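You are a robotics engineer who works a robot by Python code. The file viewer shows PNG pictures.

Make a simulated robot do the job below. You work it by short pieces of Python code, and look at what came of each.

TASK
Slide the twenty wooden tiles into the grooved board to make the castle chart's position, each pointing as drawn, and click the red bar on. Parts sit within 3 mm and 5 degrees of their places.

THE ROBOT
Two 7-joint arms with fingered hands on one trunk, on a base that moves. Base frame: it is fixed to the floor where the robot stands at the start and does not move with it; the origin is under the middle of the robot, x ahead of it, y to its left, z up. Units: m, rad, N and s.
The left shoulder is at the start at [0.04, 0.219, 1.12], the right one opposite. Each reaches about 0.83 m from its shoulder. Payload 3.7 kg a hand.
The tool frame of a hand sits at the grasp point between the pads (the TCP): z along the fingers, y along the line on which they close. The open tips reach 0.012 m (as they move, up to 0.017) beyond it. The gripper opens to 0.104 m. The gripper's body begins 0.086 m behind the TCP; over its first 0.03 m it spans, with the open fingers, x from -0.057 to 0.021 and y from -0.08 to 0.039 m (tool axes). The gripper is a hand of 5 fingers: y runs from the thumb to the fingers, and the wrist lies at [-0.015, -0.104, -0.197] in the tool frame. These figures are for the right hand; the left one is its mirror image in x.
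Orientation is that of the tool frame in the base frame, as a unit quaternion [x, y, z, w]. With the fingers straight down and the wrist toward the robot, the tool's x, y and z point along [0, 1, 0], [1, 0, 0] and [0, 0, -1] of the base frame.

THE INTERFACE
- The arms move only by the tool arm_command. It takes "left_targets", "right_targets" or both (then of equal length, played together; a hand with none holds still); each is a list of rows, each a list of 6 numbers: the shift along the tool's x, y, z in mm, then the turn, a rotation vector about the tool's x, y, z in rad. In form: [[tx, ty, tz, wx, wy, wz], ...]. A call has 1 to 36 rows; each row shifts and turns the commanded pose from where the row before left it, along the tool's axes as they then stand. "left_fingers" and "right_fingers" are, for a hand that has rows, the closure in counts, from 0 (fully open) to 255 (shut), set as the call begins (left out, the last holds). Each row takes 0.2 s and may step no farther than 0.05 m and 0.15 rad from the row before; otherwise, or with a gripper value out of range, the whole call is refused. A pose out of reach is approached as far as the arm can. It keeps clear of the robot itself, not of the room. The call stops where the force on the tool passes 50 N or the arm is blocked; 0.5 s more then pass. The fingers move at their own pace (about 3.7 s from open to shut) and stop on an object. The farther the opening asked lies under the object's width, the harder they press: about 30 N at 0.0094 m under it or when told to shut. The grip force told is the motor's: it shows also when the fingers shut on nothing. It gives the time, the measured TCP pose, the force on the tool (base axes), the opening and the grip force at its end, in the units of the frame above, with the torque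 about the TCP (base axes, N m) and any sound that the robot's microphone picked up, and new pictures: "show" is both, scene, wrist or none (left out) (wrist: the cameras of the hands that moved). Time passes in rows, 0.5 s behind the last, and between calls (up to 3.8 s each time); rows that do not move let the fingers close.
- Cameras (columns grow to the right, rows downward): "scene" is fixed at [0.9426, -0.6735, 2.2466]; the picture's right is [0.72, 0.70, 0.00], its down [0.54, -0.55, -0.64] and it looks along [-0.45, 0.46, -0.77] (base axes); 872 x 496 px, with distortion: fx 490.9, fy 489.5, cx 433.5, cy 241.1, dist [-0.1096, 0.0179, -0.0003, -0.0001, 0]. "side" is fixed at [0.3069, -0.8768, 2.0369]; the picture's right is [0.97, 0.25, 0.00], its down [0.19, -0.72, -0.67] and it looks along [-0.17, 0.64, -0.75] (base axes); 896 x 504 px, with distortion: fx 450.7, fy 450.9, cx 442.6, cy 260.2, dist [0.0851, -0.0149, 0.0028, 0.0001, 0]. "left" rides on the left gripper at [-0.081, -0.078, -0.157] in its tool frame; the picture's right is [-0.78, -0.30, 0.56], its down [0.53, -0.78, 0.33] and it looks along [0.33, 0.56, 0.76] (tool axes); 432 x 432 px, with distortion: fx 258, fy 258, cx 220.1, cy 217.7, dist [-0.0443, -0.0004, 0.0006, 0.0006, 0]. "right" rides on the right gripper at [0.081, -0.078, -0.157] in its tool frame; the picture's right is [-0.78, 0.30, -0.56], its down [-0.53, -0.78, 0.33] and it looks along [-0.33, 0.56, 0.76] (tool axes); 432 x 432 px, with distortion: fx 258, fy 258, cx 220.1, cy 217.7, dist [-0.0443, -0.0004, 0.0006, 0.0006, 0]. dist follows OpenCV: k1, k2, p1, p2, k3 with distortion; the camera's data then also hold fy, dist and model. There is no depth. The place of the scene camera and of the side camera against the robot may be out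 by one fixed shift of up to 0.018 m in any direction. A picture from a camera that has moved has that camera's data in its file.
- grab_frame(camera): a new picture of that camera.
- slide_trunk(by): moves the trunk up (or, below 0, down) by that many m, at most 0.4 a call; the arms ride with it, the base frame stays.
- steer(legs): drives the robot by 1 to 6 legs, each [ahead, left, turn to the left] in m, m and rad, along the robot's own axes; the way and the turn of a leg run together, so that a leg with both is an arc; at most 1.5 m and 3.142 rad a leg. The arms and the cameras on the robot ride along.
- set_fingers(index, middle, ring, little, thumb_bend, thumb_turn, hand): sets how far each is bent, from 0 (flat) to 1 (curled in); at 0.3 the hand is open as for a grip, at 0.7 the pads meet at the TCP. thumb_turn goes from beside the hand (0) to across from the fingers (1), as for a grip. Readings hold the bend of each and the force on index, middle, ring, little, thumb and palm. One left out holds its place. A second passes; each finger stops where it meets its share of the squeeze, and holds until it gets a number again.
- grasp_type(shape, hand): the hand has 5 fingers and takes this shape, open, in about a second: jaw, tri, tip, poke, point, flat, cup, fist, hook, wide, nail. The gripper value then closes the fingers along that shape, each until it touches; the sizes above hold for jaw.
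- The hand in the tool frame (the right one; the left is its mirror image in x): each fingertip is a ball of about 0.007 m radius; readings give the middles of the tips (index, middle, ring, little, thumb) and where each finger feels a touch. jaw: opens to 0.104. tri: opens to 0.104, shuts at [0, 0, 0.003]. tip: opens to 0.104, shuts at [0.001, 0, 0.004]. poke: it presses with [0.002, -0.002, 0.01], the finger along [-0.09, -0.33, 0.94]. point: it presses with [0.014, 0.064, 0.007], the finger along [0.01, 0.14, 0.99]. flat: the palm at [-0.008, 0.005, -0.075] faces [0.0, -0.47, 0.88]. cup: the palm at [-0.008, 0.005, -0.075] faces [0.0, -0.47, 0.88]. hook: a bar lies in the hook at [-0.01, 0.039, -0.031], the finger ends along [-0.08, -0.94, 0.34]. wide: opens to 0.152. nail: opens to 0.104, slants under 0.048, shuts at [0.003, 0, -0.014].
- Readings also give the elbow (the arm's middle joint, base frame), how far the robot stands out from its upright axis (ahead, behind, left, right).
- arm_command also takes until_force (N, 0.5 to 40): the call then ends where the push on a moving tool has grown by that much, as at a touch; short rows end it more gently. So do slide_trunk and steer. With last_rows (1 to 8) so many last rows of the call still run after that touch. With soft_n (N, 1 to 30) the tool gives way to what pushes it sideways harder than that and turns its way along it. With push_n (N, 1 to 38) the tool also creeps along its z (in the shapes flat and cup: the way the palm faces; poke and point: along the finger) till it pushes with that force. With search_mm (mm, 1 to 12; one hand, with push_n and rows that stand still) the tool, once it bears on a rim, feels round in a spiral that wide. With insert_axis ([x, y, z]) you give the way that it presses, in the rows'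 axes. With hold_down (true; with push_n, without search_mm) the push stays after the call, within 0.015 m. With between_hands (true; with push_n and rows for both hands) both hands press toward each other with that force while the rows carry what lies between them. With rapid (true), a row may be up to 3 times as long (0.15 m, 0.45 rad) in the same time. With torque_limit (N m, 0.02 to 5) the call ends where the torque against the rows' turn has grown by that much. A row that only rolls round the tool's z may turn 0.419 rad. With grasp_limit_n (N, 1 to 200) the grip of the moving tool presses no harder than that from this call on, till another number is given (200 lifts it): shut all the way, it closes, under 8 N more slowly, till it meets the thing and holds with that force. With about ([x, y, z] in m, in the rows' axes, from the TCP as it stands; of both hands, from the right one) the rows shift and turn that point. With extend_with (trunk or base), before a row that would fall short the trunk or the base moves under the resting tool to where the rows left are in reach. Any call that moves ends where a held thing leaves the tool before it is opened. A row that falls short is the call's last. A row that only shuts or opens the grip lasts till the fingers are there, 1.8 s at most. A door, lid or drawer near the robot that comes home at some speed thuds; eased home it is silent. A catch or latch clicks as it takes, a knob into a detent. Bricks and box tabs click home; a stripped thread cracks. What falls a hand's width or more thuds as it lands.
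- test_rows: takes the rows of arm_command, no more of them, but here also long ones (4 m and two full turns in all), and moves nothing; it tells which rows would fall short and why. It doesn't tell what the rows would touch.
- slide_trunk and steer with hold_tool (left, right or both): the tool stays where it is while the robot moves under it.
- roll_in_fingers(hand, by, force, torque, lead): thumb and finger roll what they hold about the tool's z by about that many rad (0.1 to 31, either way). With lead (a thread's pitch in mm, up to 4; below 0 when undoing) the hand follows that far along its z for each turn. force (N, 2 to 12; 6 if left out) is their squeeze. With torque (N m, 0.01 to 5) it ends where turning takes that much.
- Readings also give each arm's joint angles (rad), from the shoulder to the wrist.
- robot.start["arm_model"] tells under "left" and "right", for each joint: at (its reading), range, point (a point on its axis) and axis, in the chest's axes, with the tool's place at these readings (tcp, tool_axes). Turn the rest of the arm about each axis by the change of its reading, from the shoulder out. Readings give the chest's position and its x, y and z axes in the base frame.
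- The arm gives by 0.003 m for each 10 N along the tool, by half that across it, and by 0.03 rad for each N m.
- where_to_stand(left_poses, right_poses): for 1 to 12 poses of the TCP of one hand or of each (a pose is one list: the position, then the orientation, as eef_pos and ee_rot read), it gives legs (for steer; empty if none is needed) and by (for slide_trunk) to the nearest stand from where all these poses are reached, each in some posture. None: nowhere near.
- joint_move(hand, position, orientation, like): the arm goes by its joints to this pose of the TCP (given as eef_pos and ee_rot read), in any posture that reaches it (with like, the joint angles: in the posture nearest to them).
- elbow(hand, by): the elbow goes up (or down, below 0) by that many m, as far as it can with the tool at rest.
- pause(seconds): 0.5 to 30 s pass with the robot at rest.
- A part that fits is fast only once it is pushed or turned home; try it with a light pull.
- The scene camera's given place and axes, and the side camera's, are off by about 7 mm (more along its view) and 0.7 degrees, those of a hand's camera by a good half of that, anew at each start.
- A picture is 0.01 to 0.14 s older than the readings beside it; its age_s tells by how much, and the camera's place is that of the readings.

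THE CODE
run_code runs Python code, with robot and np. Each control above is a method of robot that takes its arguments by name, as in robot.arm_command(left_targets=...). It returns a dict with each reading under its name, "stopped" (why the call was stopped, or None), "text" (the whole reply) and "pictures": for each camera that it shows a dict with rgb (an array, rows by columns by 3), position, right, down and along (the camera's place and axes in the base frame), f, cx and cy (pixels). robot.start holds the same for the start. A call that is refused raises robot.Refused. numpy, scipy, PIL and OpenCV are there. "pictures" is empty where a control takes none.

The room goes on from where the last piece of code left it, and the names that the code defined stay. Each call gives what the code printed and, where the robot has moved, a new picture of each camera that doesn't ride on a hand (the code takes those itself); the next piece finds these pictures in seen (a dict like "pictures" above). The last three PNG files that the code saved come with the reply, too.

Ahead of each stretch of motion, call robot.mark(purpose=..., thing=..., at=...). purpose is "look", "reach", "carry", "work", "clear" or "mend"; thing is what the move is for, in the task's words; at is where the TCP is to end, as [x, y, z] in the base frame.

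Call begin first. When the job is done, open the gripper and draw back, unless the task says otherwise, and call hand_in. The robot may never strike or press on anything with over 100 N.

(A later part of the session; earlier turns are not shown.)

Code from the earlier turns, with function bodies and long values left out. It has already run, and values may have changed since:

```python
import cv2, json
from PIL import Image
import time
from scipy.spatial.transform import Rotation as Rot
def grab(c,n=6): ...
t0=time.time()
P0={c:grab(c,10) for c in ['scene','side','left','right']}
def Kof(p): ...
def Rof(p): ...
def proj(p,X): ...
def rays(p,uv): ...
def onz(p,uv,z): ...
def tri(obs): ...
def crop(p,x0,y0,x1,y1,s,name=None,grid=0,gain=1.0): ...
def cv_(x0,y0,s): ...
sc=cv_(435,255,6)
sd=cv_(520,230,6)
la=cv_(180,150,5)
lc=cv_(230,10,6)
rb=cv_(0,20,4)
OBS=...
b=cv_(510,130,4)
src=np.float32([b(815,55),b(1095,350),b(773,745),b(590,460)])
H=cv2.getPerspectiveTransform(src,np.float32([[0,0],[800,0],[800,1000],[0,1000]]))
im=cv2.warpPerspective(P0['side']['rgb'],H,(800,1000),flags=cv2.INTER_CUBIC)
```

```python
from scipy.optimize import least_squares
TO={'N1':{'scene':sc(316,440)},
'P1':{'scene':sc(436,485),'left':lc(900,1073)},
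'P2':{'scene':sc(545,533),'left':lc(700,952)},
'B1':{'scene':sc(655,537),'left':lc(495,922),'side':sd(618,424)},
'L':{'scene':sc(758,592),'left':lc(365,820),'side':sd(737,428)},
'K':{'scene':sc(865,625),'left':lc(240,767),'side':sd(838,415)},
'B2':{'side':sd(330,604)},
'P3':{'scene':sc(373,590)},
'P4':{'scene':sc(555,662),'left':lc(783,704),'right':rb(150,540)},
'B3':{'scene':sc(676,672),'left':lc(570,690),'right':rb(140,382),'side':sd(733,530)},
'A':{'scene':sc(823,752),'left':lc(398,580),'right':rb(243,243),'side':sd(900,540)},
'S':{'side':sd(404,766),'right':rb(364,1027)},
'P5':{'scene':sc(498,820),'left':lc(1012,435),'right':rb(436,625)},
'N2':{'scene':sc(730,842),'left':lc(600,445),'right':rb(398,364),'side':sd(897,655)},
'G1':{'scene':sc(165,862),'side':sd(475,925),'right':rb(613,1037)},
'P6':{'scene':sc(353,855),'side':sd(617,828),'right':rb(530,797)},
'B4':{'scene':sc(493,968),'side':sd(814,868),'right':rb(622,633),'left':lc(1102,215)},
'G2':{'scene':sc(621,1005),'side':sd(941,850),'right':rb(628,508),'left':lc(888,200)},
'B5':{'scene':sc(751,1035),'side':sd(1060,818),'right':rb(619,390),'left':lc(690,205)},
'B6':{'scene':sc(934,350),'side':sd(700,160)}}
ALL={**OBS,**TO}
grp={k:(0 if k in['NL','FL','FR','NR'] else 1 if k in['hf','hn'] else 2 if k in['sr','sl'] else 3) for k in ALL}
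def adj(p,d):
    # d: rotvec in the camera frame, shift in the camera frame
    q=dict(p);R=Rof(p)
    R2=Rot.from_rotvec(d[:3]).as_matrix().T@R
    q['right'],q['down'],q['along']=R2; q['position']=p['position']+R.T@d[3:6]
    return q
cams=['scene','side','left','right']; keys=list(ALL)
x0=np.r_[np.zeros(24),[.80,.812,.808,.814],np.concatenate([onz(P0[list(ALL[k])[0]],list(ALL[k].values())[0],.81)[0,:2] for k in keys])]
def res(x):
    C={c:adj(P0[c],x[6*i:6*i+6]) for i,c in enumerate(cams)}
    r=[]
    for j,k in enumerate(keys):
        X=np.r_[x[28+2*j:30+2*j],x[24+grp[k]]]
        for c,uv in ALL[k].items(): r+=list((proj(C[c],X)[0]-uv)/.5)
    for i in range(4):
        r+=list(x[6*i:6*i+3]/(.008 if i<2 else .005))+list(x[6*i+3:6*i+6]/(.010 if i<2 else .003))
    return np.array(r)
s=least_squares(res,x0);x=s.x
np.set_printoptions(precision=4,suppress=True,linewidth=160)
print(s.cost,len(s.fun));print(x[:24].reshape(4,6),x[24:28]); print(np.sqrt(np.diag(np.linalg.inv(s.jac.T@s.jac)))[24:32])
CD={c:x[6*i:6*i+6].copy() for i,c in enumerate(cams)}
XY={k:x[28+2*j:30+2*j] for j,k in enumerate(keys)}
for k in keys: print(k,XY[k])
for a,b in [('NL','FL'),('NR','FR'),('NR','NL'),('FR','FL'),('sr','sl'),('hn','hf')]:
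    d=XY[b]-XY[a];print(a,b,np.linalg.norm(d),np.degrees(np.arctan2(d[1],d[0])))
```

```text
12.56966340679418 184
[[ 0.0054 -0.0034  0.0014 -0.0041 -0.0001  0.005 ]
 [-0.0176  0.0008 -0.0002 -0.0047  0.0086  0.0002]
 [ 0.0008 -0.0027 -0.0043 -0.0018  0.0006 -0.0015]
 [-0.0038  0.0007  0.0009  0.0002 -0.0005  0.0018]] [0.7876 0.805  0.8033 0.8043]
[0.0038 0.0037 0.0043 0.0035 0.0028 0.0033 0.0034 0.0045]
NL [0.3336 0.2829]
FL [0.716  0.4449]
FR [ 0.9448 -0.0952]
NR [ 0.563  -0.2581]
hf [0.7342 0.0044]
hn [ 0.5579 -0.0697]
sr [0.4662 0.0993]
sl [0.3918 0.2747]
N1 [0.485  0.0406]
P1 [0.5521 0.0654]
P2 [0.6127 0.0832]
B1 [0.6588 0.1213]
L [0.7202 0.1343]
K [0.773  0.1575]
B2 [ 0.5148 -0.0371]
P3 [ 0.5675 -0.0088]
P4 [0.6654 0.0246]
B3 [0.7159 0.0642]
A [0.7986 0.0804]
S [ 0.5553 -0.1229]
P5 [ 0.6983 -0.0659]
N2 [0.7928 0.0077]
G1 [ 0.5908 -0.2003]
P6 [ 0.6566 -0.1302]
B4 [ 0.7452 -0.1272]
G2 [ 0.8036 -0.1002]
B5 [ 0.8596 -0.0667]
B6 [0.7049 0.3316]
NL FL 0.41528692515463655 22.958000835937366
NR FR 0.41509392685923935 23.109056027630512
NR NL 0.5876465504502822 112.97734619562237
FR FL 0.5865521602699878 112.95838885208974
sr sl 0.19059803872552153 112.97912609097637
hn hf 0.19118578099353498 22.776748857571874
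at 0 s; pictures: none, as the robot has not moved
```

```python
TH=np.radians(22.97)
EU=np.array([np.cos(TH),np.sin(TH),0]);EV=np.array([-np.sin(TH),np.cos(TH),0]);EZ=np.array([0,0,1.])
RT=np.array([EU,EV,EZ]).T
def W(u,v,z): return RT@np.array([u,v,z],float)
def T(X): return np.array(X,float)@RT
def ortho(p,z,u0,u1,v0,v1,res=.0005,gain=1.3,grid=.02,name=None):
    # picture: up = +u, left = +v
    us=np.arange(u1,u0,-res);vs=np.arange(v1,v0,-res)
    V,U=np.meshgrid(vs,us)
    X=np.stack([U.ravel(),V.ravel(),np.full(U.size,z)],1)@RT.T
    uv=proj(p,X).astype(np.float32)
    c=(X-p['position'])@Rof(p).T
    bad=(c[:,2]<=0)|(np.hypot(c[:,0],c[:,1])>1.5*c[:,2]); uv[bad]=-10
    uv=uv.reshape(*U.shape,2)
    im=cv2.remap(p['rgb'],uv[...,0],uv[...,1],cv2.INTER_CUBIC)
    im=np.clip(im.astype(float)*gain,0,255).astype(np.uint8)
    if grid:
        for u in np.arange(np.ceil(u0/grid)*grid,u1,grid):
            y=int(round((u1-u)/res));cv2.line(im,(0,y),(8,y),(0,255,255),1);cv2.putText(im,'%d'%round(u*1000),(10,y+4),0,.4,(0,255,255),1)
        for v in np.arange(np.ceil(v0/grid)*grid,v1,grid):
            xx=int(round((v1-v)/res));cv2.line(im,(xx,0),(xx,8),(0,255,255),1);cv2.putText(im,'%d'%round(v*1000),(xx-14,20),0,.35,(0,255,255),1)
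    if name: Image.fromarray(im).save(name)
    return im
C0={c:adj(P0[c],CD[c]) for c in cams}
for k in keys: print(k,T(np.r_[XY[k],0])[:2])
ortho(C0['left'],.8043,.40,.85,-.48,.15,name='a.png')
ortho(C0['scene'],.8043,.40,.85,-.48,.15,gain=1.7,name='b.png')
ortho(C0['right'],.8043,.40,.85,-.48,.15,name='c.png')
```

```text
NL [0.4176 0.1303]
FL [0.8329 0.1302]
FR [ 0.8327 -0.4563]
NR [ 0.4176 -0.4573]
hf [ 0.6777 -0.2825]
hn [ 0.4865 -0.2819]
sr [ 0.4679 -0.0905]
sl [0.4679 0.1001]
N1 [ 0.4624 -0.1519]
P1 [ 0.5338 -0.1552]
P2 [ 0.5966 -0.1625]
B1 [ 0.6539 -0.1454]
L [ 0.7155 -0.1574]
K [ 0.7732 -0.1567]
B2 [ 0.4595 -0.2351]
P3 [ 0.5191 -0.2296]
P4 [ 0.6223 -0.237 ]
B3 [ 0.6842 -0.2203]
A [ 0.7667 -0.2376]
S [ 0.4633 -0.3298]
P5 [ 0.6173 -0.3332]
N2 [ 0.733  -0.3023]
G1 [ 0.4658 -0.415 ]
P6 [ 0.5537 -0.3761]
B4 [ 0.6365 -0.408 ]
G2 [ 0.7008 -0.4058]
B5 [ 0.7654 -0.3969]
B6 [0.7784 0.0302]
at 0 s; pictures: a.png, b.png, c.png
```

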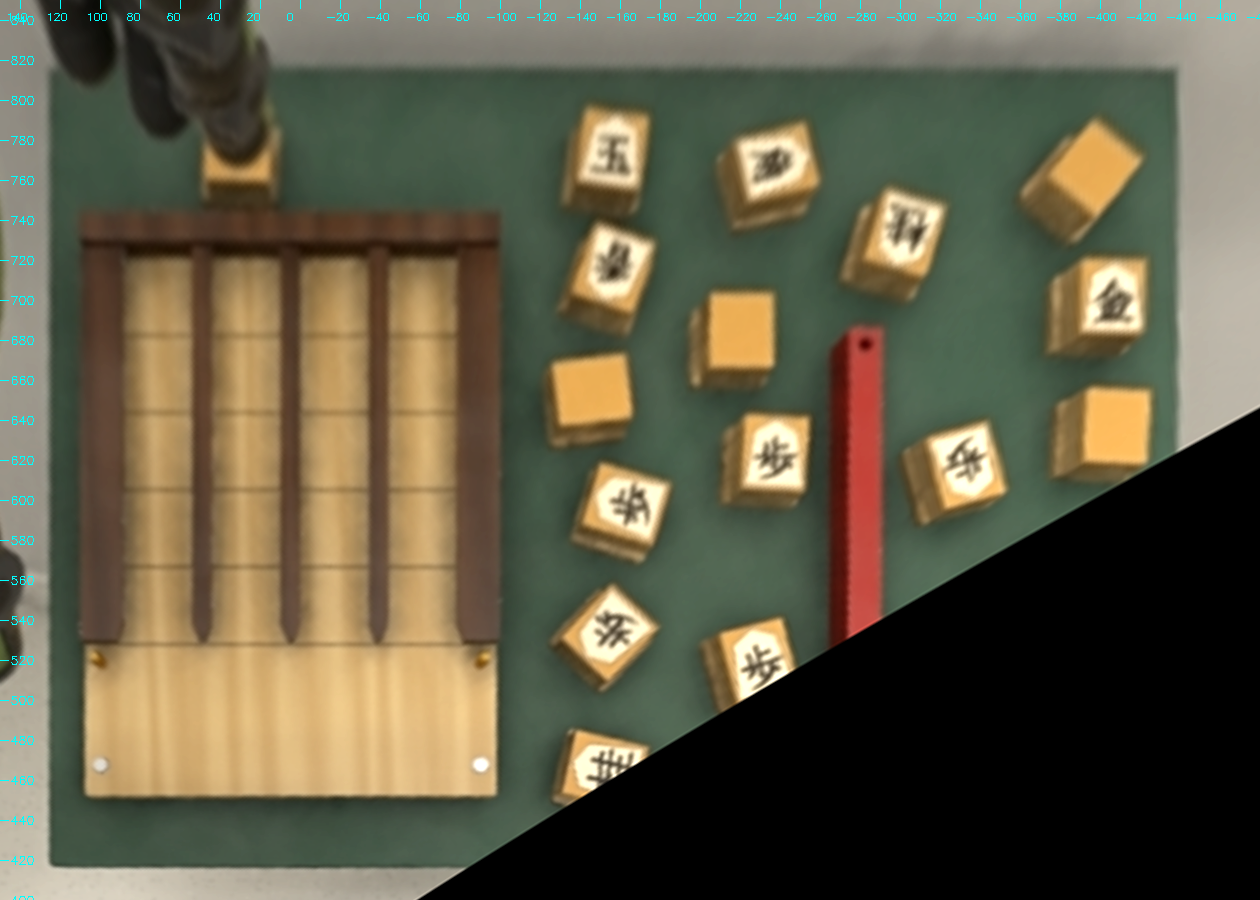

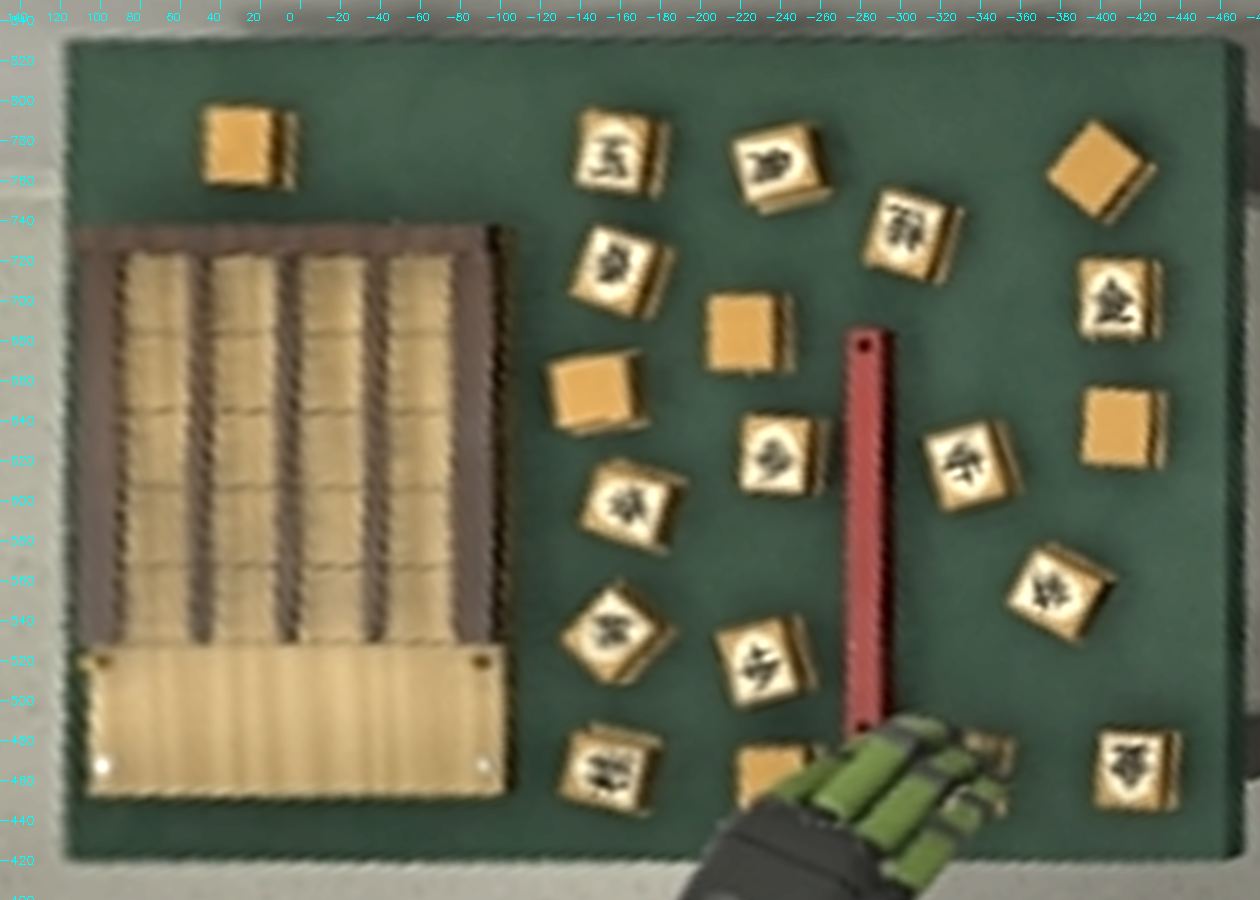

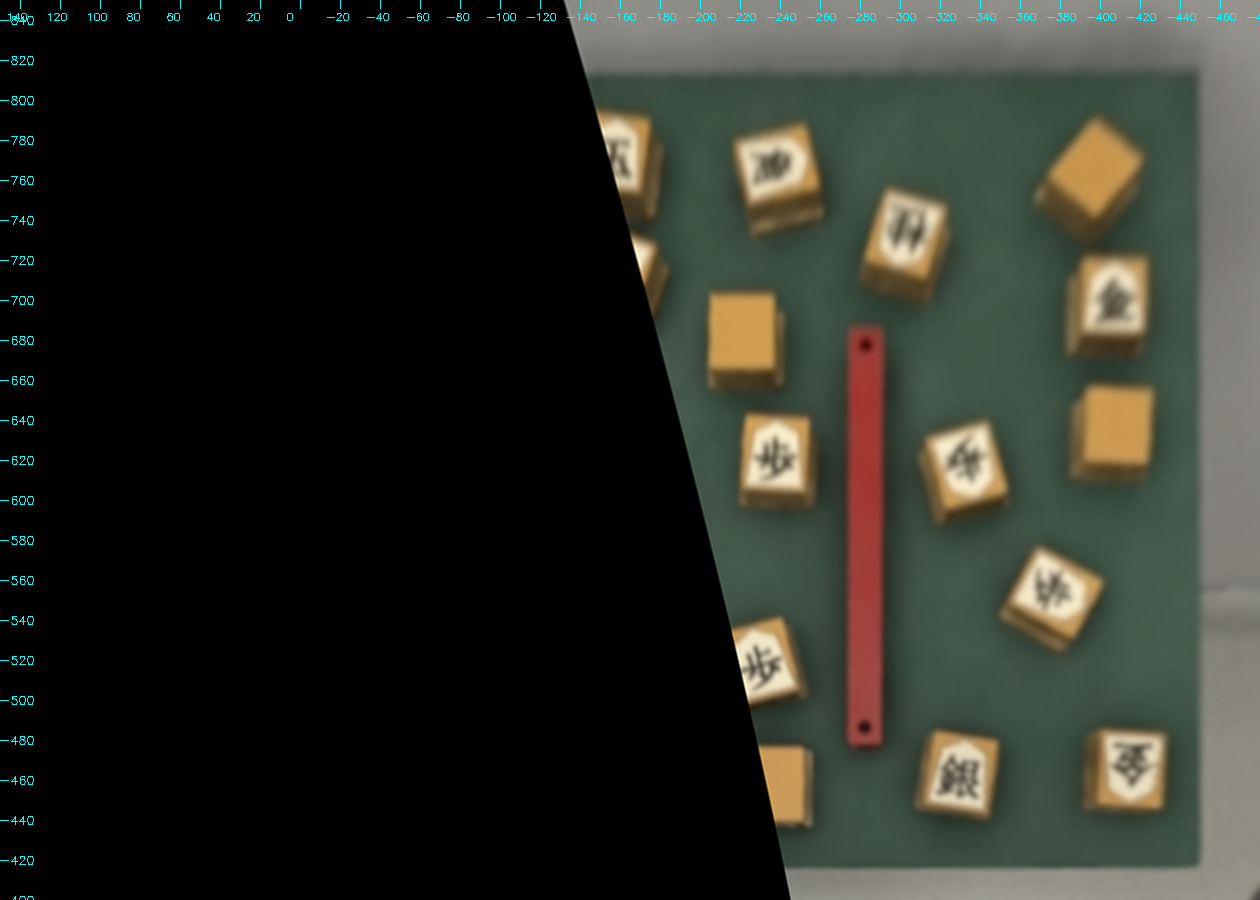

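```python
AM=robot.start['arm_model']
def fk(hand,q,full=False):
    m=AM[hand];R=np.eye(3);t=np.zeros(3);pts=[];axs=[]
    for i in range(7):
        a=np.array(m['axis'][i]);a=a/np.linalg.norm(a);p=np.array(m['point'][i])
        pts.append(R@p+t);axs.append(R@a)
        Ri=cv2.Rodrigues(a*(q[i]-m['at'][i]))[0]
        t=t+R@(p-Ri@p);R=R@Ri
    tcp=R@np.array(m['tcp'])+t;Rt=R@np.array(m['tool_axes']).T
    return (tcp,Rt,np.array(pts),np.array(axs)) if full else (tcp,Rt)
for h in ['right']:
    q=np.array(AM[h]['at'])
    for e in [0.035,.2,.4,.6,1,2.5]:
        q[3]=e;_,_,pts,_=fk(h,q,True);print(e,np.linalg.norm(pts[5]-pts[1]))
def draw(p,X,im,x0,y0,s,col=(255,0,0),closed=True):
    uv=(proj(p,X)-[x0,y0]+.5)*s-.5
    cv2.polylines(im,[np.round(uv*16).astype(np.int32)],closed,col,1,cv2.LINE_AA,4)
ims=[]
for c,(x0,y0,x1,y1) in [('scene',(290,100,620,490)),('side',(300,100,660,490))]:
    im=crop(C0[c],x0,y0,x1,y1,3,gain=1.8)
    a=np.linspace(0,2*np.pi,60)
    for r,z,col in [(.27,.03,(255,0,0)),(.27,.2,(0,255,0))]:
        draw(C0[c],np.c_[r*np.cos(a),r*np.sin(a),z+0*a],im,x0,y0,3,col)
    for z in [.9,1.2]:
        draw(C0[c],np.array([[.12,.15,z],[.12,-.15,z],[-.08,-.15,z],[-.08,.15,z]]),im,x0,y0,3,(0,255,255))
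    ims.append(im)
Image.fromarray(ims[0]).save('a.png');Image.fromarray(ims[1]).save('b.png')
```

```text
0.035 0.6104812058964396
0.2 0.6108281001355642
0.4 0.6056888033478048
0.6 0.5945077154884011
1 0.5545290099412798
2.5 0.23146090970476627
at 0 s; pictures: a.png, b.png
```

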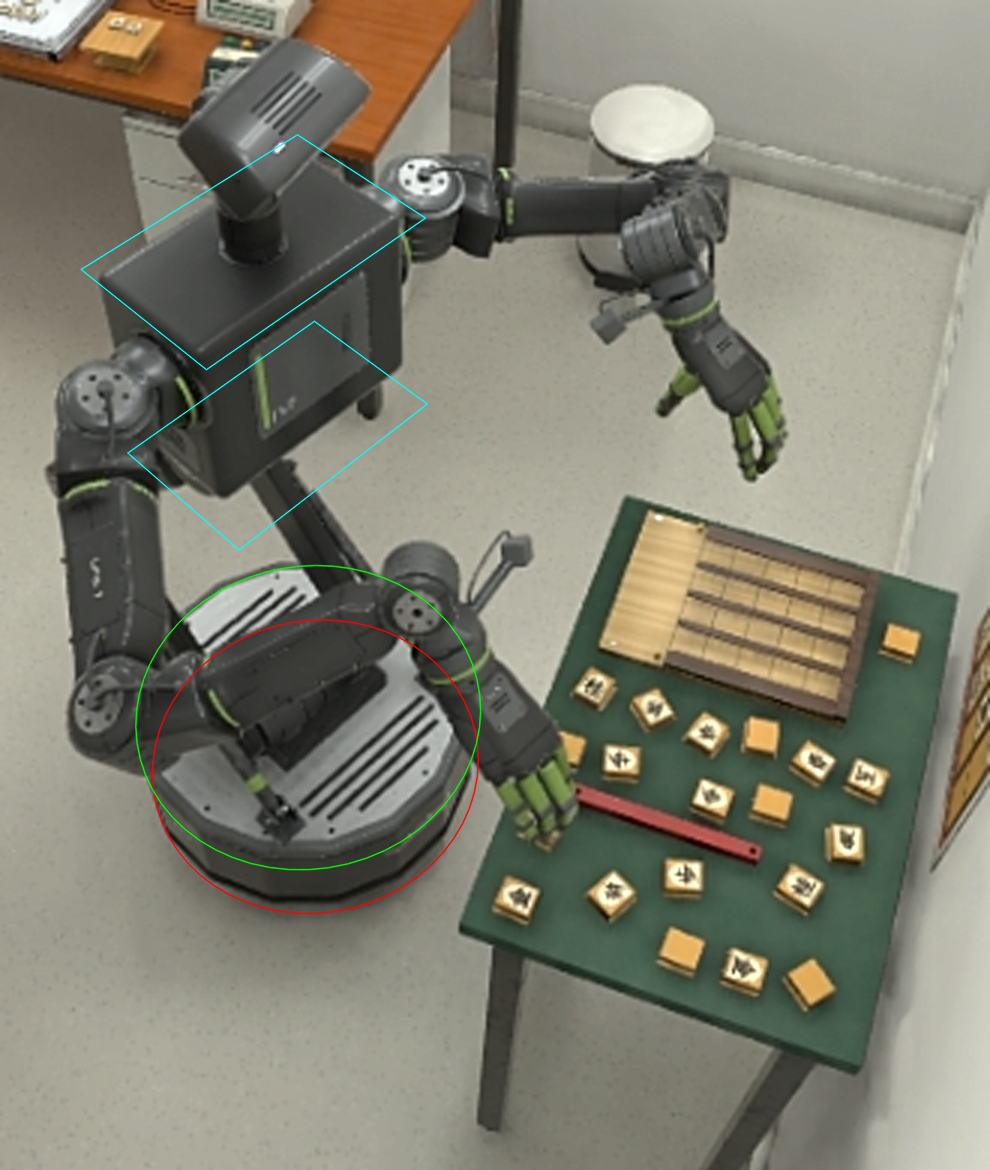

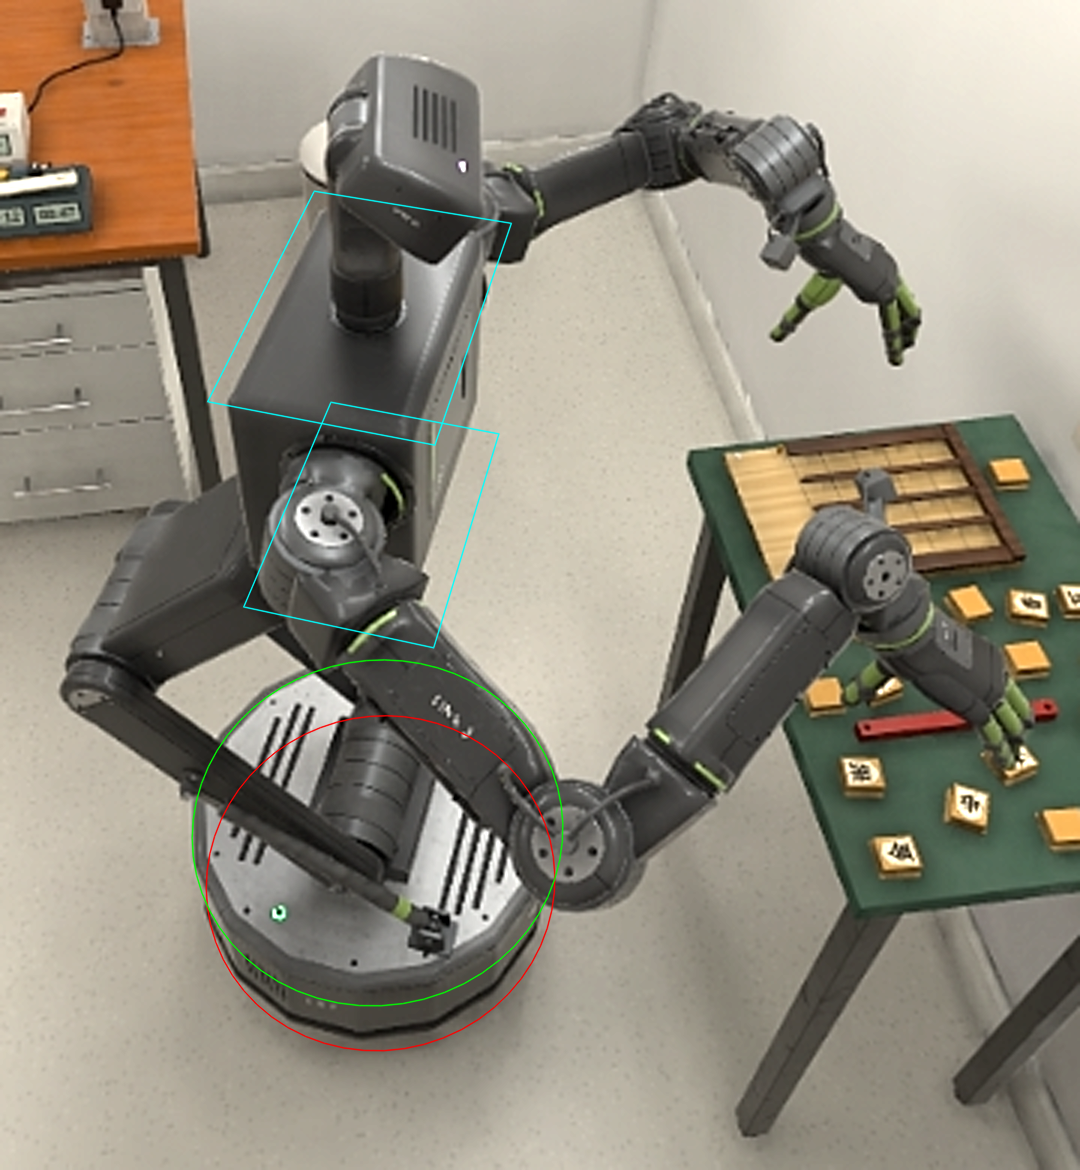

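```python
R0=np.array([[0,1,0],[1,0,0],[0,0,-1.]])
def Rz(a): return np.array([[np.cos(a),-np.sin(a),0],[np.sin(a),np.cos(a),0],[0,0,1]])
def Rx(a): return np.array([[1,0,0],[0,np.cos(a),-np.sin(a)],[0,np.sin(a),np.cos(a)]])
def Ry(a): return np.array([[np.cos(a),0,np.sin(a)],[0,1,0],[-np.sin(a),0,np.cos(a)]])
def rod(a,t): return cv2.Rodrigues(np.array(a,float)*t)[0]
def ang1(a,p,q):
    p=p-a*(a@p);q=q-a*(a@q);return np.arctan2(a@np.cross(p,q),p@q)
def three(a1,a2,a3,R):
    # R = R(a1)R(a2)R(a3)
    p=a3;q=R@a3;c=a1@a2
    al=(c*(a2@p)-a1@q)/(c*c-1);be=(c*(a1@q)-a2@p)/(c*c-1);n=np.cross(a1,a2)
    g2=(1-al*al-be*be-2*al*be*c)/(n@n)
    if g2<0: return []
    out=[]
    for g in (np.sqrt(g2),-np.sqrt(g2)):
        z=al*a1+be*a2+g*n;t2=ang1(a2,p,z);t1=ang1(a1,z,q)
        R3=(rod(a1,t1)@rod(a2,t2)).T@R;out.append(np.array([t1,t2,ang1(a3,a2,R3@a2)]))
    return out
wrap=lambda a:(a+np.pi)%(2*np.pi)-np.pi
KM={}
for h in ['left','right']:
    ax=np.array(AM[h]['axis']);ax/=np.linalg.norm(ax,axis=1,keepdims=True);pt=np.array(AM[h]['point']);at=np.array(AM[h]['at'])
    Rt=np.array(AM[h]['tool_axes']).T
    es=np.linspace(.15,2.5,200);ws=np.array([pt[3]+rod(ax[3],e-at[3])@(pt[5]-pt[3]) for e in es])
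    KM[h]=dict(ax=ax,pt=pt,at=at,Rt=Rt,w=Rt.T@(pt[5]-AM[h]['tcp']),es=es,ds=np.linalg.norm(ws-pt[1],axis=1),rng=np.array(AM[h]['range']))
def iks(h,p,R,sw=np.radians(np.arange(0,131,10))):
    # pose in chest axes; returns (swivel,q,elbow,margin); swivel 0 = elbow down, 90 = elbow out
    k=KM[h];S=k['pt'][1];Wp=p+R@k['w'];d=np.linalg.norm(Wp-S)
    if d>k['ds'][0] or d<k['ds'][-1]: return []
    e=np.interp(-d,-k['ds'],k['es']);R4=rod(k['ax'][3],e-k['at'][3]);w0=k['pt'][3]+R4@(k['pt'][5]-k['pt'][3])-S;e0=k['pt'][3]-S
    def fr(a,b):
        a=a/np.linalg.norm(a);b=b-a*(a@b);b/=np.linalg.norm(b);return np.array([a,b,np.cross(a,b)]).T
    F0=fr(w0,e0);F=fr(Wp-S,np.array([0,0,-1.]));out=[]
    for s_ in sw:
        Rs=F@Rx(s_*(1 if h=='left' else -1))@F0.T
        for a in three(*k['ax'][:3],Rs):
            qa=wrap(a+k['at'][:3])
            if np.any(qa<k['rng'][:3,0]) or np.any(qa>k['rng'][:3,1]): continue
            for b in three(*k['ax'][4:],(Rs@R4).T@R@k['Rt'].T):
                q=np.r_[qa,e,wrap(b+k['at'][4:])]
                out.append((s_,q,S+Rs@e0,min((q-k['rng'][:,0]).min(),(k['rng'][:,1]-q).min())))
    return out
HD=dict(K=-7,L=-18,B1=97,P2=74,P1=135,N1=78,A=-77,B3=0,P4=-2,P3=15,B2=-2,N2=163,P5=-165,P6=-120,S=-8,G1=178,B4=-3,G2=0,B5=-42,B6=0)
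UV={k:T(np.r_[XY[k],0])[:2] for k in HD}
def best(h,st,u,v,z,yaw,sg):
    su,sv,sh,cz=st;Rb=Rz(np.radians(sh))
    p=Rb.T@np.array([u-su,v-sv,z-cz]);R=Rb.T@Rz(np.radians(yaw))@R0
    o=[x for x in iks(h,p,R) if x[1][5]*sg>0]
    return max(o,key=lambda x:x[3]) if o else None
st=(.22,-.16,0,1.15)
for h,sg in [('right',1),('right',-1),('left',-1),('left',1)]:
    print(h,sg,list(range(-180,180,30)))
    for nm,(u,v) in [('lane0',(.5,.071)),('lane3',(.5,-.061))]+[(k,UV[k]) for k in ['N1','P1','B1','A','P6','G1','B5','B6']]:
        print('%6s'%nm,' '.join('%5.2f'%b[3] if (b:=best(h,st,u,v,.81,y,sg)) else '  -  ' for y in range(-180,180,30)))
```

```text
right 1 [-180, -150, -120, -90, -60, -30, 0, 30, 60, 90, 120, 150]
 lane0   -     -     -     -     -     -     -    0.11  0.25  0.22  0.22  0.05
 lane3  0.32  0.16  0.04  0.00  0.01  0.06  0.22  0.30  0.29  0.45  0.58  0.49
    N1  0.60  0.40  0.28  0.20  0.14  0.14  0.17  0.07  0.10  0.23  0.41  0.60
    P1  0.55  0.37  0.27  0.23  0.24  0.31  0.29  0.17  0.28  0.40  0.65  0.75
    B1  0.31  0.18  0.16  0.20  0.29  0.41  0.48  0.38  0.49  0.56  0.73  0.53
     A   -     -     -    0.30  0.45  0.55  0.52  0.67  0.49  0.85  0.56   -  
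    P6  0.50  0.40  0.32  0.27  0.21  0.07  0.02  0.13  0.30  0.49  0.65  0.62
    G1  0.44  0.36  0.24  0.08   -     -     -     -    0.11  0.26  0.38  0.44
    B5   -    0.15  0.30  0.40  0.54  0.51  0.50  0.29  0.70  0.85  0.48   -  
    B6   -     -     -     -     -     -     -    0.15  0.12   -     -     -  
right -1 [-180, -150, -120, -90, -60, -30, 0, 30, 60, 90, 120, 150]
 lane0   -     -     -     -     -     -     -    0.13  0.26  0.30  0.22  0.05
 lane3  0.32  0.16  0.04  0.00 -0.04  0.06  0.22  0.39  0.39  0.51  0.64  0.49
    N1  0.60  0.40  0.28  0.20  0.06  0.03  0.17  0.07  0.10  0.23  0.41  0.60
    P1  0.55  0.37  0.27  0.10 -0.01  0.23  0.29  0.22  0.28  0.44  0.65  0.75
    B1  0.31  0.18 -0.04  0.08  0.29  0.41  0.62  0.60  0.70  0.87  0.73  0.53
     A   -     -     -    0.30  0.45  0.59  0.84  0.92  0.97  0.84  0.56   -  
    P6  0.50  0.40  0.20 -0.02  0.15  0.07  0.04  0.13  0.30  0.49  0.65  0.62
    G1  0.44  0.36  0.24  0.08   -     -     -     -    0.11  0.26  0.38  0.44
    B5   -    0.15  0.29  0.40  0.54  0.73  0.80  0.92  1.06  0.76  0.44   -  
    B6   -     -     -     -     -     -     -    0.15  0.15   -     -     -  
left -1 [-180, -150, -120, -90, -60, -30, 0, 30, 60, 90, 120, 150]
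 lane0  0.46  0.55  0.47  0.33  0.16   -     -     -    0.04  0.13  0.34  0.44
 lane3  0.62  0.57  0.42  0.24  0.08   -     -    0.11  0.05  0.24  0.41  0.49
    N1  0.62  0.56  0.38  0.20  0.07  0.04  0.13  0.02  0.08  0.21  0.33  0.45
    P1  0.58  0.78  0.63  0.43  0.26  0.20  0.26  0.22 -0.01  0.11  0.30  0.40
    B1  0.39  0.60  0.81  0.88  0.66  0.55  0.56  0.47  0.31  0.06 -0.01  0.25
     A   -     -     -    0.45  0.58  0.56  0.43  0.24   -     -     -     -  
    P6   -    0.03  0.24  0.34  0.32  0.21  0.04   -     -     -     -     -  
    G1   -     -    0.15  0.21  0.16  0.03   -     -     -     -     -     -  
    B5   -     -     -     -     -     -     -     -     -     -     -     -  
    B6   -     -    0.37  0.77  1.10  0.95  0.85  0.70  0.53  0.41  0.26   -  
left 1 [-180, -150, -120, -90, -60, -30, 0, 30, 60, 90, 120, 150]
 lane0  0.46  0.55  0.47  0.33  0.16   -     -     -    0.04  0.20  0.35  0.44
 lane3  0.62  0.57  0.42  0.24  0.08   -     -    0.11  0.28  0.34  0.41  0.49
    N1  0.62  0.56  0.38  0.20  0.07  0.04  0.13  0.18  0.15  0.21  0.33  0.45
    P1  0.58  0.78  0.63  0.42  0.26  0.15  0.26  0.32  0.27  0.26  0.30  0.40
    B1  0.39  0.60  0.81  0.57  0.47  0.35  0.43  0.47  0.32  0.25  0.22  0.25
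     A   -     -     -    0.45  0.30  0.55  0.42  0.24   -     -     -     -  
    P6   -    0.03  0.24  0.21  0.32  0.19  0.04   -     -     -     -     -  
    G1   -     -    0.15  0.19  0.16  0.02   -     -     -     -     -     -  
    B5   -     -     -     -     -     -     -     -     -     -     -     -  
    B6   -     -    0.37  0.84  0.61  0.37  0.51  0.53  0.53  0.41  0.26   -
at 0 s; pictures: none, as the robot has not moved
```

```python
need=[('l0',.47,.071,0),('l0i',.56,.071,0),('l3',.47,-.061,0),('bar',.582,-.282,90)]
PY=dict(K=-7,L=-18,B1=97,P2=74,P1=135,N1=78,A=-77,B3=0,P4=-2,P3=15,B2=-2,N2=-17,P5=15,P6=60,S=-8,G1=178,B4=-3,G2=0,B5=-42,B6=0)
need+=[(k,*UV[k],PY[k]) for k in ['A','B6','S','B2','B5','G1','N1','P1']]
def quick(st,u,v,z,yaw):
    su,sv,sh,cz=st;Rb=Rz(np.radians(sh))
    p=Rb.T@np.array([u-su,v-sv,z-cz]);R=Rb.T@Rz(np.radians(yaw))@R0
    return np.linalg.norm(p+R@KM['right']['w']-KM['right']['pt'][1])
t0=time.time();resu=[]
for sh in [10,25,40,55,70]:
  for Su in [.16,.19,.22,.25]:
    for Sv in [-.28,-.22,-.16,-.10]:
      for cz in [1.12,1.2]:
        c=np.array([Su,Sv,0])-Rz(np.radians(sh))@[.0376,-.2195,0];st=(c[0],c[1],sh,cz)
        dm=max(quick(st,u,v,.80,y) for n,u,v,y in need)
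        if dm>.597: continue
        ms=[]
        for n,u,v,y in need:
            b=best('right',st,u,v,.81,y,1);ms.append(b[3] if b else -1)
            if ms[-1]<0:break
        if min(ms)>0: resu.append((min(ms),st,dm,ms))
print(time.time()-t0,[n[0] for n in need])
resu.sort(key=lambda r:-r[0])
for r in resu[:25]: print(np.round(r[0],2),np.round(r[1],3),round(r[2],3),np.round(r[3],2))
print('bin',T(onz(C0['scene'],[507,142],.35)[0]),'wall foot',T(onz(C0['scene'],[[612,178],[590,285],[540,160]],0)))
print('legs',T(onz(C0['scene'],[[453,475]],0)),T(onz(C0['side'],[[551,477],[622,466]],0)))
print('other table',T(onz(C0['scene'],[[413,153],[472,61]],.75)))
print('chart',T(tri([(C0['side'],b_) for b_ in [sd(1101,521)]]+[(C0['scene'],sc(993,811))])[0]))
```

```text
4.750471830368042 ['l0', 'l0i', 'l3', 'bar', 'A', 'B6', 'S', 'B2', 'B5', 'G1', 'N1', 'P1']
0.05 [ 0.085  0.05  10.     1.12 ] 0.582 [0.34 0.51 0.08 0.81 0.57 0.72 0.21 0.05 0.73 0.22 0.38 0.61]
0.05 [ 0.033  0.023 25.     1.12 ] 0.582 [0.34 0.49 0.08 0.81 0.57 0.74 0.21 0.05 0.73 0.43 0.38 0.61]
0.05 [-0.01  -0.016 40.     1.12 ] 0.582 [0.34 0.47 0.08 0.81 0.57 0.74 0.21 0.05 0.85 0.43 0.38 0.61]
0.05 [-0.041 -0.065 55.     1.12 ] 0.582 [0.34 0.47 0.08 0.6  0.57 0.74 0.21 0.05 0.87 0.43 0.38 0.79]
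0.05 [-0.059 -0.12  70.     1.12 ] 0.582 [0.34 0.47 0.08 0.36 0.57 0.74 0.21 0.05 0.56 0.27 0.38 0.61]
0.04 [-0.029 -0.12  70.     1.2  ] 0.576 [0.33 0.35 0.04 0.37 0.79 0.68 0.19 0.05 0.36 0.28 0.43 0.43]
0.03 [ 0.175  0.05  10.     1.2  ] 0.52 [0.29 0.33 0.05 0.93 0.56 0.5  0.19 0.03 0.52 0.37 0.26 0.75]
0.03 [ 0.123  0.023 25.     1.2  ] 0.52 [0.29 0.33 0.05 0.9  0.56 0.5  0.19 0.03 0.52 0.63 0.26 0.75]
0.03 [ 0.08  -0.016 40.     1.2  ] 0.52 [0.31 0.33 0.05 0.52 0.56 0.5  0.15 0.03 0.64 0.46 0.26 0.65]
0.03 [ 0.049 -0.065 55.     1.2  ] 0.52 [0.31 0.33 0.05 0.4  0.66 0.5  0.15 0.03 0.39 0.33 0.26 0.75]
0.03 [-0.041 -0.005 55.     1.12 ] 0.583 [0.2  0.41 0.03 0.59 0.63 0.73 0.22 0.15 0.69 0.37 0.41 0.73]
0.03 [-0.059 -0.06  70.     1.12 ] 0.583 [0.2  0.47 0.03 0.34 0.73 0.74 0.22 0.15 0.51 0.25 0.37 0.52]
0.03 [ 0.085  0.11  10.     1.12 ] 0.583 [0.2  0.47 0.03 0.67 0.63 0.73 0.36 0.15 0.73 0.17 0.47 0.52]
0.03 [ 0.033  0.083 25.     1.12 ] 0.583 [0.2  0.44 0.03 0.74 0.63 0.73 0.36 0.15 0.73 0.37 0.47 0.51]
0.03 [-0.01   0.044 40.     1.12 ] 0.583 [0.2  0.41 0.03 0.8  0.63 0.73 0.22 0.15 0.73 0.37 0.47 0.71]
0.03 [ 0.145  0.05  10.     1.2  ] 0.548 [0.29 0.34 0.03 0.95 0.6  0.55 0.23 0.05 0.59 0.36 0.34 0.77]
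0.03 [ 0.093  0.023 25.     1.2  ] 0.548 [0.32 0.34 0.03 1.01 0.6  0.58 0.21 0.05 0.59 0.6  0.34 0.77]
0.03 [ 0.05  -0.016 40.     1.2  ] 0.548 [0.35 0.34 0.03 0.56 0.6  0.58 0.21 0.05 0.67 0.48 0.34 0.88]
0.03 [ 0.019 -0.065 55.     1.2  ] 0.548 [0.35 0.34 0.03 0.44 0.68 0.58 0.16 0.03 0.32 0.34 0.34 0.85]
0.03 [ 0.001 -0.12  70.     1.2  ] 0.548 [0.35 0.34 0.03 0.36 0.77 0.59 0.14 0.03 0.33 0.2  0.34 0.44]
0.02 [ 0.115  0.05  10.     1.2  ] 0.576 [0.32 0.35 0.02 0.91 0.64 0.57 0.25 0.05 0.68 0.43 0.43 0.73]
0.02 [ 0.063  0.023 25.     1.2  ] 0.576 [0.33 0.35 0.02 1.   0.64 0.62 0.25 0.05 0.68 0.45 0.43 0.76]
0.02 [ 0.02  -0.016 40.     1.2  ] 0.576 [0.33 0.35 0.02 0.6  0.64 0.67 0.19 0.05 0.78 0.5  0.43 0.83]
0.02 [-0.011 -0.065 55.     1.2  ] 0.576 [0.33 0.35 0.02 0.48 0.71 0.67 0.19 0.05 0.47 0.33 0.43 0.9 ]
0.0 [ 0.031 -0.12  70.     1.2  ] 0.52 [0.31 0.33 0.05 0.34 0.7  0.5  0.18 0.   0.33 0.12 0.26 0.43]
bin [0.148  1.3938 0.35  ] wall foot [[0.8379 1.7274 0.    ]
 [0.8442 0.7818 0.    ]
 [0.3339 1.726  0.    ]]
legs [[ 0.4701 -0.4415  0.    ]] [[ 0.4639 -0.4361  0.    ]
 [ 0.7697 -0.4333  0.    ]]
other table [[-0.1467  0.6507  0.75  ]
 [-0.1519  1.5528  0.75  ]]
chart [ 0.8532 -0.2545  0.8322]
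at 0 s; pictures: none, as the robot has not moved
```

```python
def stand(Su,Sv,sh,cz):
    c=np.array([Su,Sv,0])-Rz(np.radians(sh))@[.0376,-.2195,0];return (c[0],c[1],sh,cz)
def allsol(h,st,u,v,z,yaw,sg,sw):
    su,sv,sh,cz=st;Rb=Rz(np.radians(sh))
    p=Rb.T@np.array([u-su,v-sv,z-cz]);R=Rb.T@Rz(np.radians(yaw))@R0
    return [x for x in iks(h,p,R,np.radians(sw)) if x[1][5]*sg>0]
need=[('l0',.5,.071,0),('l0i',.56,.071,0),('l3',.5,-.061,0),('bar',.582,-.282,90)]+[(k,*UV[k],PY[k]) for k in ['A','B6','S','B2','P3','B5','G1','N1','P1']]
st=stand(.16,-.16,30,1.15);print(st)
for n,u,v,y in need:
    for x in allsol('right',st,u,v,.81,y,1,[20,45,70,95,120]):
        print(n,round(np.degrees(x[0])),np.round(x[1],2),np.round(x[2],2),round(x[3],2))
```

```text
(np.float64(0.017687444817705122), np.float64(0.011292576130684295), 30, 1.15)
l0 20 [ 0.27  0.23 -0.42  2.05  2.94  1.81 -2.28] [ 0.14 -0.28 -0.29] -0.08
l0 45 [ 0.48  0.53 -0.75  2.05 -3.04  1.83 -1.88] [ 0.18 -0.37 -0.24] -0.18
l0 70 [ 0.85  0.73 -1.23  2.05 -2.75  1.74 -1.5 ] [ 0.23 -0.42 -0.16] 0.11
l0 95 [ 1.34  0.75 -1.81  2.05 -2.52  1.55 -1.16] [ 0.28 -0.42 -0.06] 0.34
l0 120 [ 1.74  0.58 -2.31  2.05 -2.36  1.3  -0.86] [ 0.31 -0.38  0.03] 0.25
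l0i 20 [ 0.36  0.23 -0.33  1.88  3.    1.71 -2.35] [ 0.17 -0.29 -0.28] -0.14
l0i 45 [ 0.54  0.53 -0.67  1.88 -2.99  1.71 -1.99] [ 0.19 -0.37 -0.23] -0.13
l0i 70 [ 0.87  0.74 -1.15  1.88 -2.72  1.6  -1.64] [ 0.23 -0.42 -0.15] 0.14
l0i 95 [ 1.33  0.78 -1.75  1.88 -2.49  1.42 -1.32] [ 0.27 -0.43 -0.06] 0.37
l0i 120 [ 1.73  0.63 -2.29  1.88 -2.33  1.17 -1.04] [ 0.3  -0.39  0.03] 0.28
l3 20 [-0.05  0.3   0.02  2.29  3.09  1.7  -2.55] [ 0.04 -0.31 -0.3 ] -0.23
l3 45 [-0.01  0.68 -0.22  2.29 -2.99  1.68 -2.14] [ 0.06 -0.42 -0.25] -0.13
l3 70 [ 0.22  1.03 -0.61  2.29 -2.82  1.58 -1.74] [ 0.09 -0.49 -0.16] 0.04
l3 95 [ 1.03  1.23 -1.56  2.29 -2.7   1.42 -1.36] [ 0.15 -0.51 -0.06] 0.17
l3 120 [ 1.85  1.04 -2.53  2.29 -2.64  1.23 -0.99] [ 0.21 -0.49  0.03] 0.04
bar 20 [ 0.23  0.69  0.7   1.28 -2.09  2.    1.59] [ 0.11 -0.43 -0.23] 0.01
bar 45 [ 0.03  0.9   0.49  1.28 -1.72  1.74  1.68] [ 0.06 -0.47 -0.19] 0.27
bar 70 [-0.15  1.14  0.28  1.28 -1.37  1.47  1.68] [ 0.04 -0.51 -0.13] 0.54
bar 95 [-0.28  1.38  0.05  1.28 -1.01  1.22  1.58] [ 0.04 -0.53 -0.06] 0.79
bar 120 [-0.77  1.64  0.18  1.28 -0.57  1.03  1.37] [ 0.07 -0.54  0.  ] 0.38
A 20 [ 0.91  0.52 -0.04  0.7   2.84  1.61 -1.68] [ 0.27 -0.38 -0.15] 0.03
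A 45 [ 0.96  0.65 -0.48  0.7  -3.03  1.62 -1.53] [ 0.26 -0.4  -0.13] -0.17
A 70 [ 1.08  0.76 -0.97  0.7  -2.62  1.57 -1.38] [ 0.26 -0.43 -0.1 ] 0.24
A 95 [ 1.27  0.81 -1.52  0.7  -2.22  1.47 -1.27] [ 0.26 -0.43 -0.07] 0.54
A 120 [ 1.47  0.77 -2.07  0.7  -1.82  1.33 -1.2 ] [ 0.27 -0.43 -0.03] 0.49
B6 20 [ 0.85  0.3  -0.19  0.94 -3.11  1.21 -2.62] [ 0.28 -0.31 -0.18] -0.24
B6 45 [ 0.93  0.47 -0.61  0.94 -2.8   1.17 -2.4 ] [ 0.28 -0.35 -0.16] 0.06
B6 70 [ 1.1   0.6  -1.09  0.94 -2.5   1.07 -2.2 ] [ 0.28 -0.38 -0.11] 0.36
B6 95 [ 1.33  0.64 -1.62  0.94 -2.21  0.93 -2.03] [ 0.3  -0.39 -0.06] 0.65
B6 120 [ 1.55  0.58 -2.14  0.94 -1.91  0.75 -1.9 ] [ 0.31 -0.38 -0.02] 0.43
S 20 [-0.28  0.14  1.08  2.26 -2.66  1.57  3.01] [-0.04 -0.28 -0.3 ] -0.01
S 45 [-0.61  0.34  0.94  2.26 -2.54  1.36 -2.92] [-0.12 -0.34 -0.25] 0.08
S 70 [-0.94  0.57  0.87  2.26 -2.5   1.12 -2.57] [-0.16 -0.4  -0.16] 0.21
S 95 [ 1.82  2.32 -2.24  2.26 -2.56  0.88 -2.18] [-0.16 -0.46 -0.06] 0.24
S 120 [ 1.29  2.12 -2.03  2.26 -2.77  0.69 -1.66] [-0.11 -0.5   0.03] 0.1
B2 20 [-0.32  0.09  0.78  2.41 -2.8   1.57 -3.11] [-0.05 -0.26 -0.3 ] -0.11
B2 45 [-0.58  0.39  0.65  2.41 -2.72  1.41 -2.72] [-0.11 -0.35 -0.25] 0.1
B2 70 [-0.85  0.71  0.6   2.41 -2.7   1.23 -2.33] [-0.13 -0.44 -0.17] 0.1
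B2 70 [ 2.29  2.43 -2.54  2.41 -2.7   1.23 -2.33] [-0.13 -0.44 -0.17] 0.02
B2 95 [ 1.93  2.11 -2.45  2.41 -2.75  1.05 -1.91] [-0.1  -0.5  -0.07] 0.1
B2 120 [ 1.12  1.87 -1.9   2.41 -2.9   0.92 -1.43] [-0.03 -0.53  0.03] -0.04
P3 20 [-0.18  0.26  0.78  2.18 -2.6   1.57  2.93] [-0.   -0.32 -0.3 ] 0.07
P3 45 [-0.44  0.55  0.65  2.18 -2.46  1.34 -3.03] [-0.06 -0.39 -0.25] -0.03
P3 70 [-0.73  0.85  0.61  2.18 -2.4   1.07 -2.71] [-0.08 -0.47 -0.16] 0.3
P3 70 [ 2.42  2.29 -2.54  2.18 -2.4   1.07 -2.71] [-0.08 -0.47 -0.16] 0.03
P3 95 [ 1.99  2.   -2.4   2.18 -2.44  0.81 -2.34] [-0.06 -0.51 -0.06] 0.16
P3 120 [ 0.92  1.82 -1.61  2.18 -2.67  0.58 -1.81] [-0.01 -0.53  0.03] 0.19
B5 20 [ 0.58  0.75  0.37  0.91  3.14  1.21 -2.55] [ 0.18 -0.44 -0.18] -0.27
B5 45 [ 0.53  0.93  0.01  0.91 -2.83  1.18 -2.34] [ 0.15 -0.47 -0.15] 0.03
B5 70 [ 0.6   1.11 -0.45  0.91 -2.52  1.09 -2.15] [ 0.14 -0.5  -0.11] 0.34
B5 95 [ 0.94  1.24 -1.16  0.91 -2.22  0.96 -1.98] [ 0.14 -0.51 -0.06] 0.64
B5 120 [ 1.49  1.23 -2.08  0.91 -1.91  0.78 -1.86] [ 0.16 -0.51 -0.02] 0.49
G1 20 [ 0.14  0.67  0.8   1.37 -3.06  2.56 -0.45] [ 0.09 -0.43 -0.23] -0.56
G1 45 [-0.1   0.87  0.62  1.37 -2.38  2.44 -0.01] [ 0.04 -0.47 -0.19] -0.44
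G1 70 [-0.35  1.1   0.48  1.37 -1.9   2.2   0.2 ] [ 0.01 -0.51 -0.13] -0.2
G1 95 [-0.69  1.34  0.46  1.37 -1.55  1.92  0.25] [ 0.01 -0.53 -0.06] 0.08
G1 120 [ 0.6   1.65 -1.19  1.37 -1.22  1.64  0.2 ] [ 0.04 -0.54  0.01] 0.36
N1 20 [-0.1   0.33  0.69  2.09 -2.09  1.9   2.16] [ 0.02 -0.33 -0.3 ] 0.11
N1 45 [-0.34  0.62  0.55  2.09 -1.87  1.54  2.31] [-0.03 -0.41 -0.24] 0.43
N1 70 [-0.59  0.94  0.48  2.09 -1.69  1.16  2.39] [-0.05 -0.48 -0.16] 0.43
N1 95 [-1.    1.26  0.62  2.09 -1.5   0.77  2.41] [-0.03 -0.52 -0.06] 0.15
N1 95 [ 2.14  1.89 -2.53  2.09 -1.5   0.77  2.41] [-0.03 -0.52 -0.06] 0.04
N1 120 [ 0.52  1.74 -1.18  2.09 -1.15  0.4   2.24] [ 0.03 -0.54  0.03] 0.43
P1 20 [ 0.37  0.54  0.34  1.45 -2.09  2.29  1.3 ] [ 0.15 -0.39 -0.24] -0.28
P1 45 [ 0.3   0.81  0.05  1.45 -1.71  2.    1.41] [ 0.12 -0.45 -0.2 ] 0.0
P1 70 [ 0.37  1.08 -0.35  1.45 -1.39  1.7   1.41] [ 0.11 -0.5  -0.14] 0.3
P1 95 [ 0.89  1.29 -1.17  1.45 -1.07  1.42  1.31] [ 0.12 -0.52 -0.06] 0.58
P1 120 [ 1.8   1.23 -2.38  1.45 -0.7   1.19  1.11] [ 0.16 -0.51  0.01] 0.19
at 0 s; pictures: none, as the robot has not moved
```

```python
PYL=dict(K=-7,L=-18,B1=-83,P2=74,P1=-45,N1=78,A=-77,B3=0,P4=-2,P3=15,B2=-2,N2=-17,P5=15,P6=-120,S=-8,G1=-182,B4=-3,G2=0,B5=-42,B6=0)
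def standL(Su,Sv,sh,cz):
    c=np.array([Su,Sv,0])-Rz(np.radians(sh))@[.0376,.2188,0];return (c[0],c[1],sh,cz)
need=[('l0',.49,.071,0),('l3',.49,-.061,0),('bar',.582,-.282,-90)]+[(k,*UV[k],PYL[k]) for k in ['A','B6','S','B2','P3','P5','B4','B5','G1','N1','P2','P6']]
def quickL(st,u,v,z,yaw):
    su,sv,sh,cz=st;Rb=Rz(np.radians(sh))
    p=Rb.T@np.array([u-su,v-sv,z-cz]);R=Rb.T@Rz(np.radians(yaw))@R0
    return np.linalg.norm(p+R@KM['left']['w']-KM['left']['pt'][1])
resu=[]
for sh in [-10,-23,-35,-50]:
  for Su in [.11,.13,.15,.17,.2]:
    for Sv in [-.24,-.18,-.12,-.06]:
      for cz in [1.12,1.2]:
        st=standL(Su,Sv,sh,cz)
        dm=max(quickL(st,u,v,.80,y) for n,u,v,y in need)
        if dm>.6: continue
        ms=[]
        for n,u,v,y in need:
            o=[x[3] for x in allsol('left',st,u,v,.82,y,-1,[10,25,40,55,70,85]) if x[1][1]<1.3];ms.append(max(o) if o else -1)
            if ms[-1]<0:break
        if min(ms)>0: resu.append((min(ms),st,dm,ms,(Su,Sv)))
print([n[0] for n in need])
resu.sort(key=lambda r:-r[0])
for r in resu[:20]: print(np.round(r[0],2),r[4],np.round(r[1],3),round(r[2],3),np.round(r[3],2))
r=robot.test_rows(left_targets=[[0,0,200,0,0,0],[0,0,0,0,0,1.5],[0,0,0,0,0,1.5],[0,0,0,0,0,-3],[0,0,0,0,0,-1.4]])
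print(r)
```

```text
['l0', 'l3', 'bar', 'A', 'B6', 'S', 'B2', 'P3', 'P5', 'B4', 'B5', 'G1', 'N1', 'P2', 'P6']
{'stopped': None, 'text': 'every row is in reach\nleft fingertips at the last pose, as now bent (base frame): [[0.472, 0.283, 0.85], [0.455, 0.287, 0.849], [0.439, 0.29, 0.853], [0.423, 0.29, 0.872], [0.446, 0.168, 0.851]]', 'every row is in reach': '', 'left fingertips at the last pose, as now bent (base frame)': [[0.472, 0.283, 0.85], [0.455, 0.287, 0.849], [0.439, 0.29, 0.853], [0.423, 0.29, 0.872], [0.446, 0.168, 0.851]], 'pictures': {}}
at 0 s; pictures: scene, side
```

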